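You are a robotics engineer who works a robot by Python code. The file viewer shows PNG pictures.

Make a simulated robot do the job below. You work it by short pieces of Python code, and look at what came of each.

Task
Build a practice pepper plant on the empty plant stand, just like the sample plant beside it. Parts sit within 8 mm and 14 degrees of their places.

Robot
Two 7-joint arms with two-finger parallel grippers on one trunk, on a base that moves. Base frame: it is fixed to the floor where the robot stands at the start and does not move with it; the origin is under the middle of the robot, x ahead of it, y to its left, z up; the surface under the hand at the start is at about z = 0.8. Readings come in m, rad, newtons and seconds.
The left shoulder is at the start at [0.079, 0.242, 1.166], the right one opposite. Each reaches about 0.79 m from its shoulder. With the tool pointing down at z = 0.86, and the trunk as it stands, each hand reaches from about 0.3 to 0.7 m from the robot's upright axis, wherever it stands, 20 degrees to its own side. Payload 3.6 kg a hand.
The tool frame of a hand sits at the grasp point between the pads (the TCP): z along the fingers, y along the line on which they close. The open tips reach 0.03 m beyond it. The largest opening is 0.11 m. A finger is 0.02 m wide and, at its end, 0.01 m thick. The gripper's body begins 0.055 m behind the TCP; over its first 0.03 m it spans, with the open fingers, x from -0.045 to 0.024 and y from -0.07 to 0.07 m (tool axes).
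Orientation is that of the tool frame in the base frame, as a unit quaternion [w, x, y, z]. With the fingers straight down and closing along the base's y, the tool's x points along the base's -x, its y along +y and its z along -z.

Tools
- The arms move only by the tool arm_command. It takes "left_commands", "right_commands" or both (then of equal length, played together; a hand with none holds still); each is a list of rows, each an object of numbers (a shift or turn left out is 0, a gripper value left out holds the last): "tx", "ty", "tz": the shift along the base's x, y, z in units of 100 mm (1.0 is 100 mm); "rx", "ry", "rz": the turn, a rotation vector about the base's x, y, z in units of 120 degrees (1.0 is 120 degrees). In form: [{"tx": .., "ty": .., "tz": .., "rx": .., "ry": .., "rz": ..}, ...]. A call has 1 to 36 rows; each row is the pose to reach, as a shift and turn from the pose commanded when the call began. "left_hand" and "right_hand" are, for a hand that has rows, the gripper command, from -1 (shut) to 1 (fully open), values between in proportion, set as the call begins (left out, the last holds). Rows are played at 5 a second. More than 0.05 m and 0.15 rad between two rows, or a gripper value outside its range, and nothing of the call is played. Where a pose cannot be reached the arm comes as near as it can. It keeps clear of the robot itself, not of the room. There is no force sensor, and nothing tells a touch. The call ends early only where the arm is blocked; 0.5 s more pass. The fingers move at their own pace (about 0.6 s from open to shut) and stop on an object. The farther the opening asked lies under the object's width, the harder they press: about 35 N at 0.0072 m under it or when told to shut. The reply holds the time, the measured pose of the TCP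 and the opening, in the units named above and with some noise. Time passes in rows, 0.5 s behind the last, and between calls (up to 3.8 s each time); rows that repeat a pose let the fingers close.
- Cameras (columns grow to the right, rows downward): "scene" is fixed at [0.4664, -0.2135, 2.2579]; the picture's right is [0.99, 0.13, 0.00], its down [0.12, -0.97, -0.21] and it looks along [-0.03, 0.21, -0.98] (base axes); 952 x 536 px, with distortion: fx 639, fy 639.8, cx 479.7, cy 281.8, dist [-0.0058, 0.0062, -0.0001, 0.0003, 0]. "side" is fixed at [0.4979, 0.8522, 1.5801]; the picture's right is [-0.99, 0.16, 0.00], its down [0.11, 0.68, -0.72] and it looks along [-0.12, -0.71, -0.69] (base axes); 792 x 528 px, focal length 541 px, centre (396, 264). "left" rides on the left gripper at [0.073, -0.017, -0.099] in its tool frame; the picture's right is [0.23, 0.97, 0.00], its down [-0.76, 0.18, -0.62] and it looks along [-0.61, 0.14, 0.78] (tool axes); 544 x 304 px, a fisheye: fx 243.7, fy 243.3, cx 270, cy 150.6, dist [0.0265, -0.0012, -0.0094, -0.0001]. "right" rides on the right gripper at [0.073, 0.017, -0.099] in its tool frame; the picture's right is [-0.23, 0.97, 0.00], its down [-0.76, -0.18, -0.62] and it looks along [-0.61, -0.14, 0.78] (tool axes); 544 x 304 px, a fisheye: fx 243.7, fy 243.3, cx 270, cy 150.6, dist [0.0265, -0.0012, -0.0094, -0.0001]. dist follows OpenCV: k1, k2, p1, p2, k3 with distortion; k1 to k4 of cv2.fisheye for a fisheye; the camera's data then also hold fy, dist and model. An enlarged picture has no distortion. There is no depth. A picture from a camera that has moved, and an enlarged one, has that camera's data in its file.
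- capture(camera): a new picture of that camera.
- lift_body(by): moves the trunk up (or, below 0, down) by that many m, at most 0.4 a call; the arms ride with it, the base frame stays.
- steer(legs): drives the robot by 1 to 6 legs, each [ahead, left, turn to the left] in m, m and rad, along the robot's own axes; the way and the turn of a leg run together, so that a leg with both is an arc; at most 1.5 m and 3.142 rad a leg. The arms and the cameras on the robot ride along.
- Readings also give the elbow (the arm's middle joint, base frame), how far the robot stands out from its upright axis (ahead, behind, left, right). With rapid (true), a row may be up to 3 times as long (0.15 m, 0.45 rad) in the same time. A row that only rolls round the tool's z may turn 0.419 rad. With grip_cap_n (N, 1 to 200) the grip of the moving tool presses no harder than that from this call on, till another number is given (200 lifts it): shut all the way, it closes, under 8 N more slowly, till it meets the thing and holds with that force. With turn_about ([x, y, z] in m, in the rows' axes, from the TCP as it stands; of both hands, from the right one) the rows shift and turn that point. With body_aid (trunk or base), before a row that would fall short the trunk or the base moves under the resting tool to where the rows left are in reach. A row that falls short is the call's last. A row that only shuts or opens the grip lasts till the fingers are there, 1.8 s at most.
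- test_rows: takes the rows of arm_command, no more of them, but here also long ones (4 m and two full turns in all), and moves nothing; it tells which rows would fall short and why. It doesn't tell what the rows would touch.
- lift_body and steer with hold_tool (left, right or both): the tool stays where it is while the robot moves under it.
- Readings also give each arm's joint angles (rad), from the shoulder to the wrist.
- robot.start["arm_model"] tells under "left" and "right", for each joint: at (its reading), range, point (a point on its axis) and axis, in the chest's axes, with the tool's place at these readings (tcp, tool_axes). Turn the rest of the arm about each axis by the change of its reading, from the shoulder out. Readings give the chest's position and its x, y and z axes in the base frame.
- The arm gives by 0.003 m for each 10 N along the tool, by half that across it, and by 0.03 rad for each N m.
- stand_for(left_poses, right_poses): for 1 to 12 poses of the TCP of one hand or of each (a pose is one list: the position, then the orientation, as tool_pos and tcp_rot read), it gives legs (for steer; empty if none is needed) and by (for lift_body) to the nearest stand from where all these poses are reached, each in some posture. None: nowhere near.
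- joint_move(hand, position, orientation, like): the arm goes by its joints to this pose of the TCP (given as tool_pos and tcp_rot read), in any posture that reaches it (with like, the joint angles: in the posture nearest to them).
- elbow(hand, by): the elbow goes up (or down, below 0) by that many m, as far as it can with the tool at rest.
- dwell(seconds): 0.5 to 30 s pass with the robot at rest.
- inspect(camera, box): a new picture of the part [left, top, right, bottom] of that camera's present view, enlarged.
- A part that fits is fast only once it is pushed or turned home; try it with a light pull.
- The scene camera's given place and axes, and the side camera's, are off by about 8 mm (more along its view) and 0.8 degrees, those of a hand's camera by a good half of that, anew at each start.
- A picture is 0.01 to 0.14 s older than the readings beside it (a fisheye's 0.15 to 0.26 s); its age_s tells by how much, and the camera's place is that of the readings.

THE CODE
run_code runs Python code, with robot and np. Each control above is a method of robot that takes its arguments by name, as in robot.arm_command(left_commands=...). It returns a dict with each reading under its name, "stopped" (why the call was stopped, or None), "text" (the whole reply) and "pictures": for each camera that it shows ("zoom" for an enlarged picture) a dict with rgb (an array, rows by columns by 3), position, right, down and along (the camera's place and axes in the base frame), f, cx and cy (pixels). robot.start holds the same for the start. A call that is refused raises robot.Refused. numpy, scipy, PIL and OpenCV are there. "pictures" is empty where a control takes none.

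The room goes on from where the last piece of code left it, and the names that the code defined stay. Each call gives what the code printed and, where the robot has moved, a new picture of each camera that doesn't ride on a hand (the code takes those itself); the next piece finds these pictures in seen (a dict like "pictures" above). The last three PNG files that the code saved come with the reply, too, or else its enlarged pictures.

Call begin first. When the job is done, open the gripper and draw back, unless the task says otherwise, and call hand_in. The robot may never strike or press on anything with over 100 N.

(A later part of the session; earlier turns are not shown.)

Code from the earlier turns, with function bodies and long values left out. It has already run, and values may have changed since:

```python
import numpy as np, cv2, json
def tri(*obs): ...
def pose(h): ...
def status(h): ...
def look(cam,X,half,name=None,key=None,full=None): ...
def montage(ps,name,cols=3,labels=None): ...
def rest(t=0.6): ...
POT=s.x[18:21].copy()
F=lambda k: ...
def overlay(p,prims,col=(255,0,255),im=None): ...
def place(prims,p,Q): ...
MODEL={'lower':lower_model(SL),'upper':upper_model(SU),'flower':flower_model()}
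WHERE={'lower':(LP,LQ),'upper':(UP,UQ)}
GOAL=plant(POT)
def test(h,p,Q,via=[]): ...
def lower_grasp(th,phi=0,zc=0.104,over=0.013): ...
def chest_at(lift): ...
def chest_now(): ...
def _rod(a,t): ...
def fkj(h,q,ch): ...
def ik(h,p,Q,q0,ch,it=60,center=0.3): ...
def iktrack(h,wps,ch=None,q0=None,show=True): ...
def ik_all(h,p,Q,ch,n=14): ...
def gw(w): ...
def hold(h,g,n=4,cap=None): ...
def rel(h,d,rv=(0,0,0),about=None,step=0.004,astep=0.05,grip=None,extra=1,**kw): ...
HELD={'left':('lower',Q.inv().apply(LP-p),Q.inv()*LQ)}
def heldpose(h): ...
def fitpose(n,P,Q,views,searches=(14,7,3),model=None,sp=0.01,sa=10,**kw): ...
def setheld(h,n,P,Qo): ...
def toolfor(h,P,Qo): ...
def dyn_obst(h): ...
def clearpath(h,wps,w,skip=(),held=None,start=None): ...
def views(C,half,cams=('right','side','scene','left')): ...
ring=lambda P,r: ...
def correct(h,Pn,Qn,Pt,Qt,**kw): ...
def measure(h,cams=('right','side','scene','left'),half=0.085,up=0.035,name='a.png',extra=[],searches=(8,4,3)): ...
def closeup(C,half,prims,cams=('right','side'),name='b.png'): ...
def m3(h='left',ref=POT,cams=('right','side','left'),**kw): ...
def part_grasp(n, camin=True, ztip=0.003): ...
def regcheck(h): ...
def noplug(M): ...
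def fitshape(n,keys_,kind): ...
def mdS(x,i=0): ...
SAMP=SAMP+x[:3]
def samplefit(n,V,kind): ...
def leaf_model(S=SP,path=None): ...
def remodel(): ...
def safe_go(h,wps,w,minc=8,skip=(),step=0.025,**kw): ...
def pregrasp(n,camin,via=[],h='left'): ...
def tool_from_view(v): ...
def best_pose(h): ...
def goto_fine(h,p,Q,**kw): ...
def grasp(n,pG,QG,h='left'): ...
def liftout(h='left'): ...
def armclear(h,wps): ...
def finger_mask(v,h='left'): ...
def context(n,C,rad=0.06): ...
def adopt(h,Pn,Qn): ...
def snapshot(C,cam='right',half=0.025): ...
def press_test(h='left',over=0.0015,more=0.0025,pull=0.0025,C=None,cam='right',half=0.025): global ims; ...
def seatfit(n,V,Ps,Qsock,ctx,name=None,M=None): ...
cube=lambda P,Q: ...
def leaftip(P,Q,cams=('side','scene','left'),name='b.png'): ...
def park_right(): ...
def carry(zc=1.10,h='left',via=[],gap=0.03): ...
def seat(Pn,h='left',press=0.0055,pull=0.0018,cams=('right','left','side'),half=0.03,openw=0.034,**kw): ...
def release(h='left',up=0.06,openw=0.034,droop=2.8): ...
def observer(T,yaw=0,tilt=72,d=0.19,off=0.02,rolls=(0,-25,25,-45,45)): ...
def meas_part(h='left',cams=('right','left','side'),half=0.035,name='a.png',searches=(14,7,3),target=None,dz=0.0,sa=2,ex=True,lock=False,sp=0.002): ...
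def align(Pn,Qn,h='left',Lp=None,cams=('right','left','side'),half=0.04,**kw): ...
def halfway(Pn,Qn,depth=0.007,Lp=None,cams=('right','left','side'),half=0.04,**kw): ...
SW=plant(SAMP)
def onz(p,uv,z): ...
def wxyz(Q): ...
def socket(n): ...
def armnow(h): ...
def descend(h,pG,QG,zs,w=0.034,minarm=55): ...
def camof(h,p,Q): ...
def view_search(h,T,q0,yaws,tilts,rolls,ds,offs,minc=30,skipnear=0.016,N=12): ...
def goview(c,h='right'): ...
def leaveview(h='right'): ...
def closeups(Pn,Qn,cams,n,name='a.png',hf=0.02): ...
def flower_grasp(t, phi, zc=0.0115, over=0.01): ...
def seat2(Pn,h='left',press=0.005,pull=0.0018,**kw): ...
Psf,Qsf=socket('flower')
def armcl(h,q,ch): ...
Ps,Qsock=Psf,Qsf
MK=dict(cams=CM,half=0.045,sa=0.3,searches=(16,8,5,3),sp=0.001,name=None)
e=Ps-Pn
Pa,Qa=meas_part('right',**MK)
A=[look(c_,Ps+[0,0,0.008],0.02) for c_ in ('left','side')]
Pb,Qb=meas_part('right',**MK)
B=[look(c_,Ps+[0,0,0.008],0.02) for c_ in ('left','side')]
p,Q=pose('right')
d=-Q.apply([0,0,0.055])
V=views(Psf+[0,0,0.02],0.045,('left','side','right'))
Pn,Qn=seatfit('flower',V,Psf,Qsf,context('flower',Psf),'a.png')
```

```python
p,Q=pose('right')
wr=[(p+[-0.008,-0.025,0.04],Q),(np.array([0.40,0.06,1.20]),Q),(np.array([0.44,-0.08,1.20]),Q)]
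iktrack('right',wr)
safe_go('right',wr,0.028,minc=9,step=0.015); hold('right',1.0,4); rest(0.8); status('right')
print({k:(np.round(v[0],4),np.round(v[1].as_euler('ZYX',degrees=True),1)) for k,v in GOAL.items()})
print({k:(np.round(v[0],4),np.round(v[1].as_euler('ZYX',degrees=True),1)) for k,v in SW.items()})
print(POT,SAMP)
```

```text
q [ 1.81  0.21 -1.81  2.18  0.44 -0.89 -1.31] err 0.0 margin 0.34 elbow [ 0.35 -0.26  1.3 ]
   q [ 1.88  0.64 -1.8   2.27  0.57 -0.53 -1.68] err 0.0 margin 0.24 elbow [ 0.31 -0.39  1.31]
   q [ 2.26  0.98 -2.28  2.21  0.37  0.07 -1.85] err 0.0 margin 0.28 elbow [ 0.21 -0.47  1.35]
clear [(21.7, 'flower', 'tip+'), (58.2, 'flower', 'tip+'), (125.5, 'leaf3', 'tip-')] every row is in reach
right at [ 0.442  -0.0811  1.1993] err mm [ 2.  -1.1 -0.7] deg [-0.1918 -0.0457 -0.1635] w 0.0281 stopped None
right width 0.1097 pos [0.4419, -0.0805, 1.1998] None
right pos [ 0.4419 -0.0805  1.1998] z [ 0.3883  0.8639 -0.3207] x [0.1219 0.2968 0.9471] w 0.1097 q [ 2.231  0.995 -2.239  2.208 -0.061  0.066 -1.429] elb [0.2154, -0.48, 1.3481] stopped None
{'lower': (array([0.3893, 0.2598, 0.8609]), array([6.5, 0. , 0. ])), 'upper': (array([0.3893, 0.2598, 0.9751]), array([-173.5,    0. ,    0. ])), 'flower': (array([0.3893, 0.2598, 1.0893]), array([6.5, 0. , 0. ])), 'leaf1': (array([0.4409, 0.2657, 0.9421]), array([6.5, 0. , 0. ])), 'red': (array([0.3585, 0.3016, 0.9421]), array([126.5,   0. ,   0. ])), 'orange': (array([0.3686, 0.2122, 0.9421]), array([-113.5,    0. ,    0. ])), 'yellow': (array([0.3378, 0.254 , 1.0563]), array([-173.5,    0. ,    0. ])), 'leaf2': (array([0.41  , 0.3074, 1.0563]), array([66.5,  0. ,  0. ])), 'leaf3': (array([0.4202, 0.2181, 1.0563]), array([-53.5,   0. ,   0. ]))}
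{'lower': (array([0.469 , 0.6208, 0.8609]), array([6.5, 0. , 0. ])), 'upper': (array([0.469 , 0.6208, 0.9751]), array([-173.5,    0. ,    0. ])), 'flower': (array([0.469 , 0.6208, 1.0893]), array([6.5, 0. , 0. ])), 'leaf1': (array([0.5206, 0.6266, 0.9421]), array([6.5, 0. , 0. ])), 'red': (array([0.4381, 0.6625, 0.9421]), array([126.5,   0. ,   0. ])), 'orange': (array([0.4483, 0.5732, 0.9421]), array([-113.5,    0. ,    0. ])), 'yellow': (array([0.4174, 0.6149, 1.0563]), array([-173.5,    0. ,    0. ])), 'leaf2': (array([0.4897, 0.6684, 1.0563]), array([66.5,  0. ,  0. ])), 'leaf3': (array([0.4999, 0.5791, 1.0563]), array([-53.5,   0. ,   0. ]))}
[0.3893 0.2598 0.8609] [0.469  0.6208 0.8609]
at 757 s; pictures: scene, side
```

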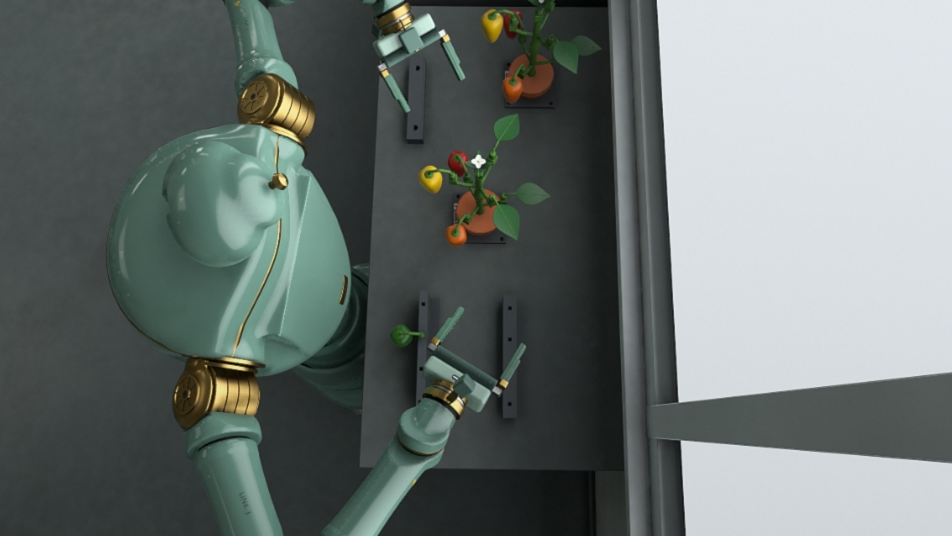

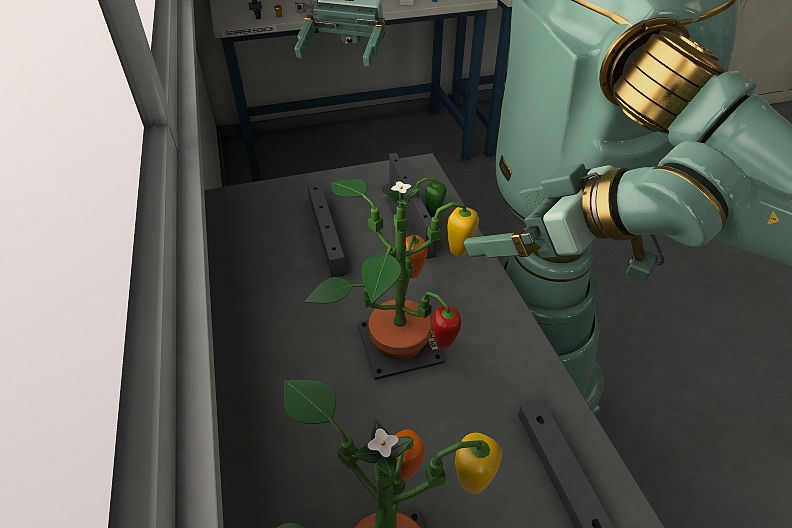

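```python
def allprims(D): return sum([place(MODEL[n] if n in('lower','upper') else noplug(MODEL[n]),*D[n]) for n in D],[])
Vm=[F(look(c_,POT+[0,0,0.14],0.16)) for c_ in ('side','scene')]
Vs=[F(look(c_,SAMP+[0,0,0.15],0.16)) for c_ in ('side','scene')]
montage([overlay(v,allprims(GOAL)) for v in Vm]+[overlay(v,allprims(SW)) for v in Vs],'a.png',2,labels=['mine','mine','sample','sample'])
montage(Vm+Vs,'b.png',2,labels=['mine','mine','sample','sample'])
for n in GOAL:
    P,Qo=GOAL[n]; C=P+Qo.apply([0,0,0.05] if n in('lower','upper') else [0.02 if n!='flower' else 0,0,0.015])
    V=views(C,0.075 if n in('lower','upper') else 0.055,('side','scene','left') if n in('upper','flower','leaf2') else ('side','scene'))
    W=WHERE[n]; M=MODEL[n][1:] if n in('lower','upper') else noplug(MODEL[n])
    import io,contextlib
    with contextlib.redirect_stdout(io.StringIO()): Pn,Qn,_=fitpose(n,*W,V,searches=(8,4,3),model=M,sp=0.002,sa=3)
    far=max(np.linalg.norm((Qn.apply(v)+Pn)-(Qo.apply(v)+P),axis=1).max() for v,w in MODEL[n])
    com=np.concatenate([v for v,w in MODEL[n]]); com=(com.min(0)+com.max(0))/2
    print(n,'seat off mm',np.round((Pn-P)*1000,1),'turn deg',round(np.degrees((Qn*Qo.inv()).magnitude()),1),'middle off mm',round(np.linalg.norm(Qn.apply(com)+Pn-Qo.apply(com)-P)*1000,1),'farthest point mm',round(far*1000,1))
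```

```text
lower seat off mm [-0.4 -0.   0.8] turn deg 0.5 middle off mm 0.8 farthest point mm 1.5
upper seat off mm [0.1 0.2 0.6] turn deg 0.3 middle off mm 0.7 farthest point mm 0.8
flower seat off mm [-0.7 -0.5 -1.2] turn deg 1.2 middle off mm 1.3 farthest point mm 1.7
leaf1 seat off mm [ 0.   1.2 -0.9] turn deg 3.7 middle off mm 3.8 farthest point mm 6.8
red seat off mm [-0.2  0.6 -0.1] turn deg 2.6 middle off mm 1.6 farthest point mm 3.4
orange seat off mm [-0.3  0.3 -0.2] turn deg 5.1 middle off mm 3.3 farthest point mm 7.4
yellow seat off mm [-0.2  0.2  0.5] turn deg 3.4 middle off mm 1.5 farthest point mm 4.3
leaf2 seat off mm [-0.1  0.6 -0.4] turn deg 4.4 middle off mm 4.1 farthest point mm 8.2
leaf3 seat off mm [-0.5 -0.6 -0.1] turn deg 2.9 middle off mm 2.0 farthest point mm 4.3
at 757 s; pictures: a.png, b.png
```

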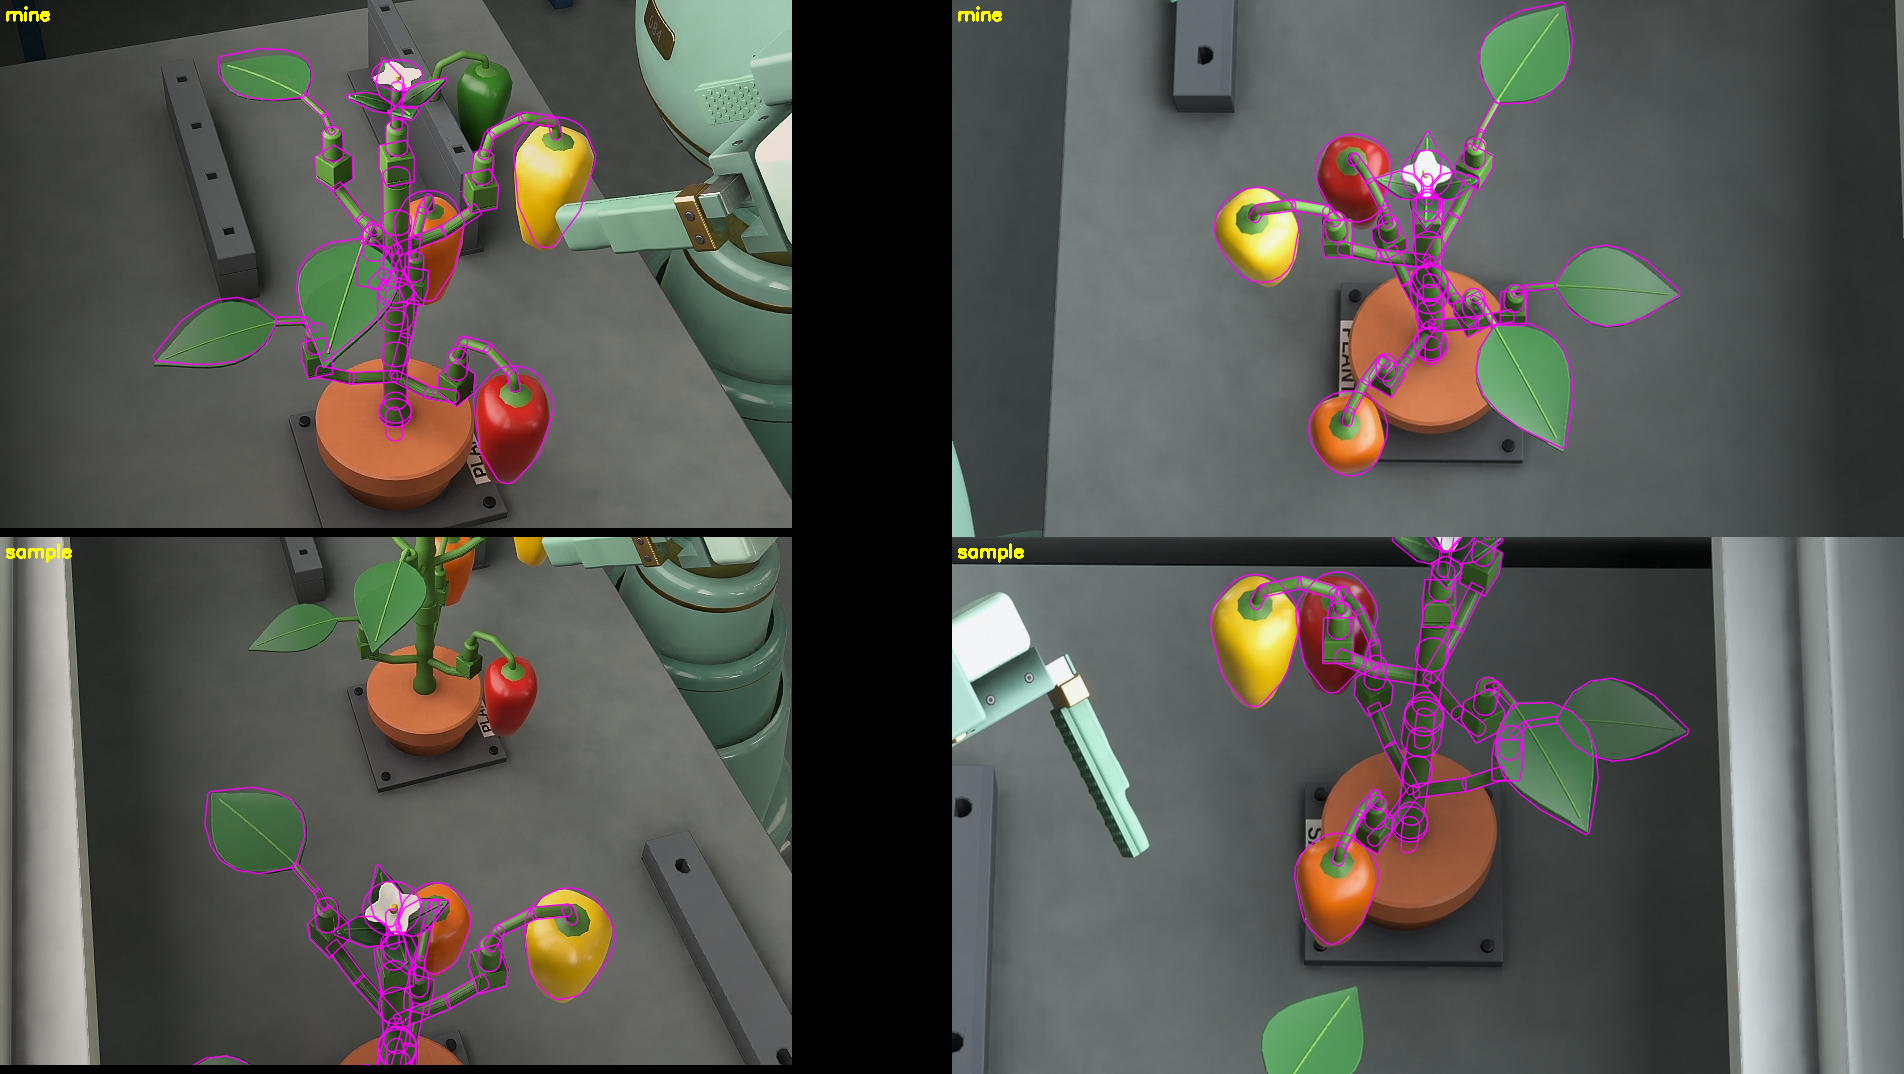

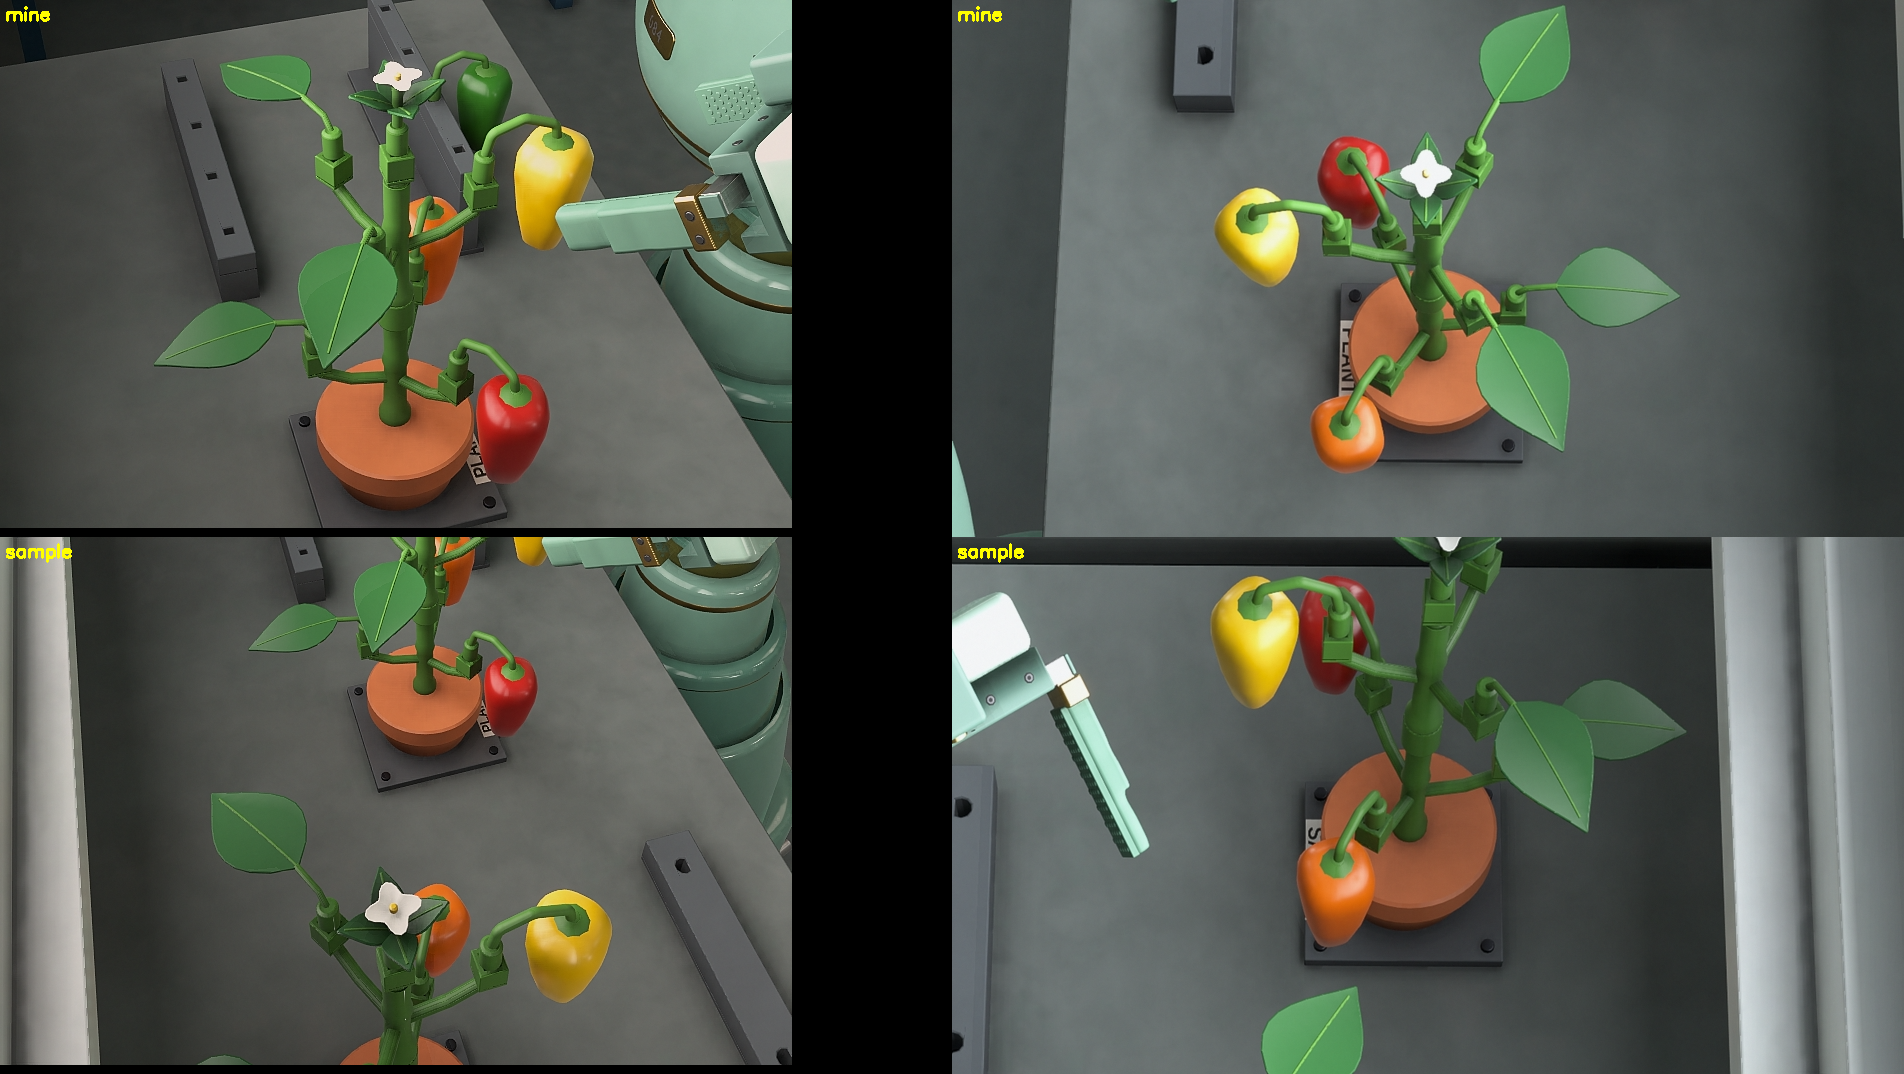

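```python
B=MODEL['leaf1'][-1][0]; tipm=B[B[:,0]>B[:,0].max()-1e-4].mean(0); print('model tip',tipm)
for n,a,b in (('leaf1',(155,364),(726,296)),('leaf2',(327,368),(612,6)),('leaf3',(221,64),(611,450))):
    X,res=tri((Vm[0],a),(Vm[1],b)); P,Qo=GOAL[n]; d=X-(P+Qo.apply(tipm)); print(n,'tip off mm',np.round(d*1000,1),round(np.linalg.norm(d)*1000,1),np.round(res*1000,1))
X,res=tri((Vs[0],(211,794-537)),(Vs[1],(1587-952,831-537))); P,Qo=SW['leaf3']; d=X-(P+Qo.apply(tipm)); print('sample leaf3 tip off mm',np.round(d*1000,1),np.round(res*1000,1))
p,Q=pose('left'); safe_go('left',[(p+[-0.04,0.07,0.04],Q)],0.11,minc=40,step=0.02)
a=F(look('scene',POT+[0,0,0.14],0.16)); rest(5); b=F(look('scene',POT+[0,0,0.14],0.16))
print('picture change',np.abs(a['rgb'].astype(int)-b['rgb'].astype(int)).mean())
status('left'); status('right')
montage([b,F(look('side',POT+[0,0,0.14],0.16))],'a.png',2)
```

```text
model tip [0.1    0.     0.0215]
leaf1 tip off mm [-0.1 -0.1 -5.9] 5.9 [0.2 0.2]
leaf2 tip off mm [-0.4  1.4 -5.5] 5.7 [1.1 1.1]
leaf3 tip off mm [-0.4 -0.6 -4.8] 4.9 [0.4 0.4]
sample leaf3 tip off mm [-0.6  0.6 -0.2] [0.4 0.4]
clear [(117.9, 'leaf2', 'tip+')] every row is in reach
left at [0.2381 0.4625 1.216 ] err mm [ 1.4  0.  -1.5] deg [0. 0. 0.] w 0.1099 stopped None
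picture change 0.8106968113129795
left pos [0.2385 0.4627 1.2158] z [ 0.5268 -0.6262 -0.5748] x [-0.3712  0.4388 -0.8183] w 0.1099 q [ 2.243  2.227 -1.553  2.121  2.857 -1.848 -0.188] elb [-0.0974, 0.5247, 1.1685] stopped None
right pos [ 0.4419 -0.0805  1.1998] z [ 0.3883  0.8639 -0.3207] x [0.1219 0.2968 0.9471] w 0.1097 q [ 2.238  0.995 -2.243  2.208 -0.059  0.068 -1.428] elb [0.2134, -0.4767, 1.3466] stopped None
at 764 s; pictures: scene, side, a.png
```

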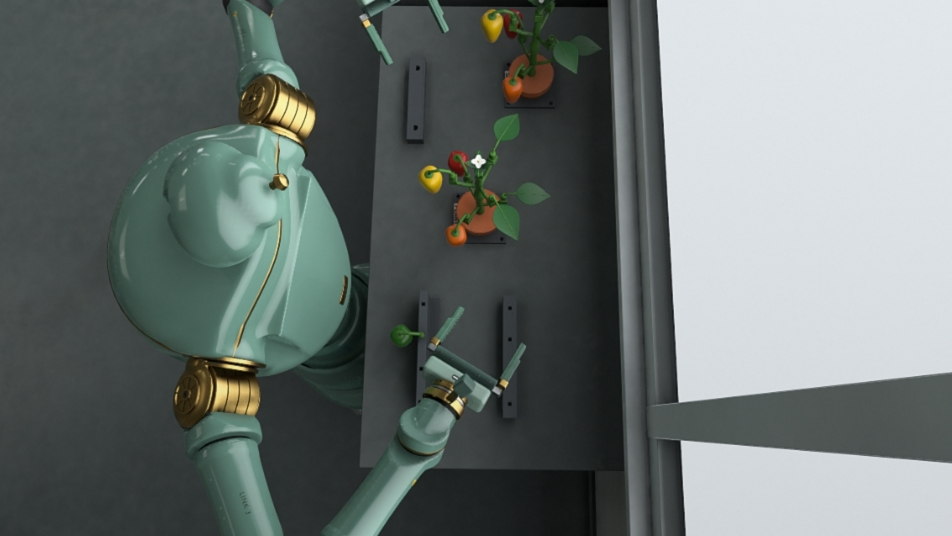

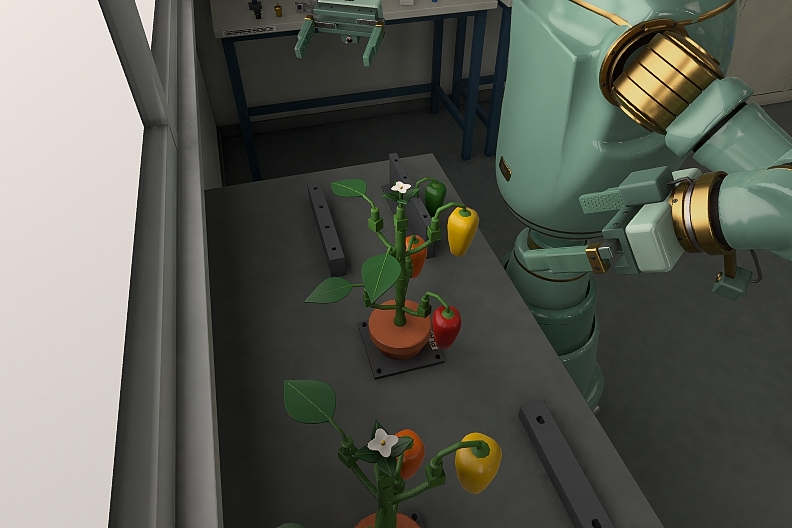

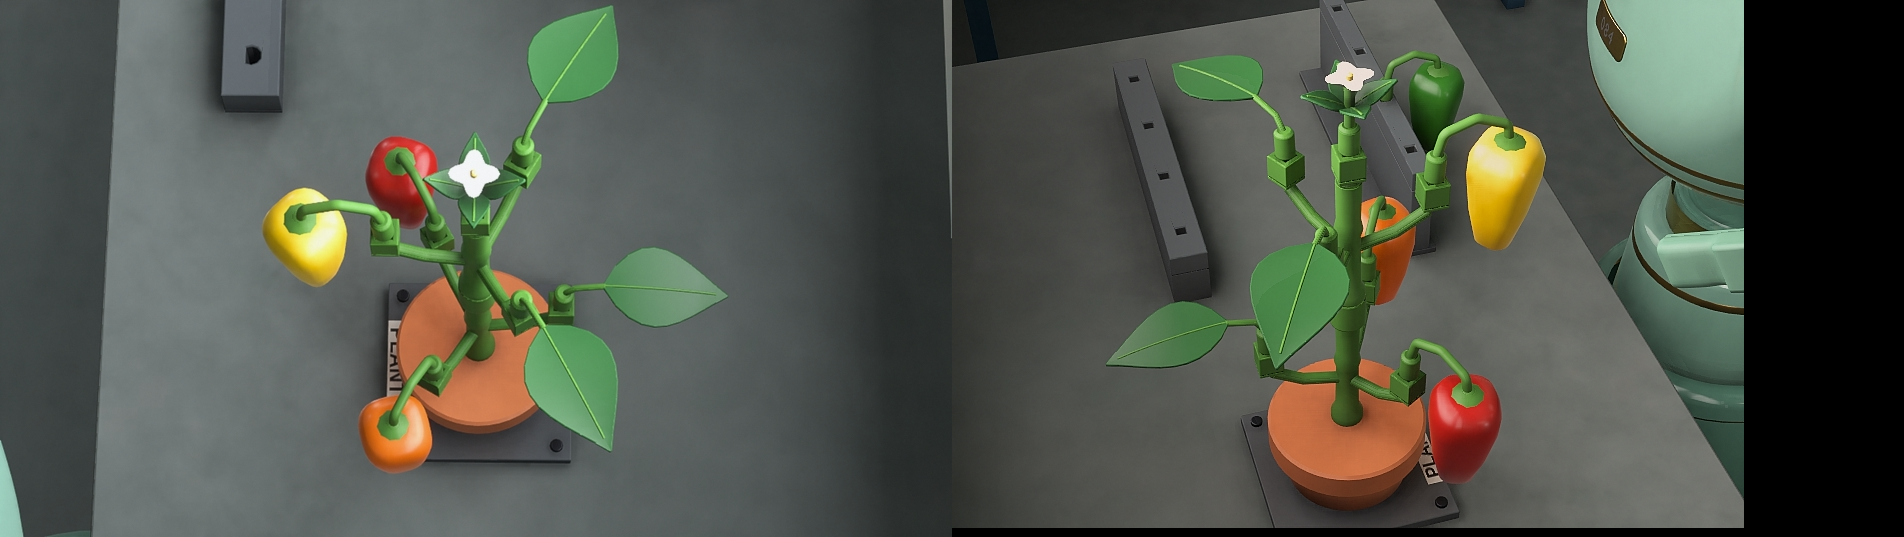

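Request:
hand_in()

```text
Handed in.
```

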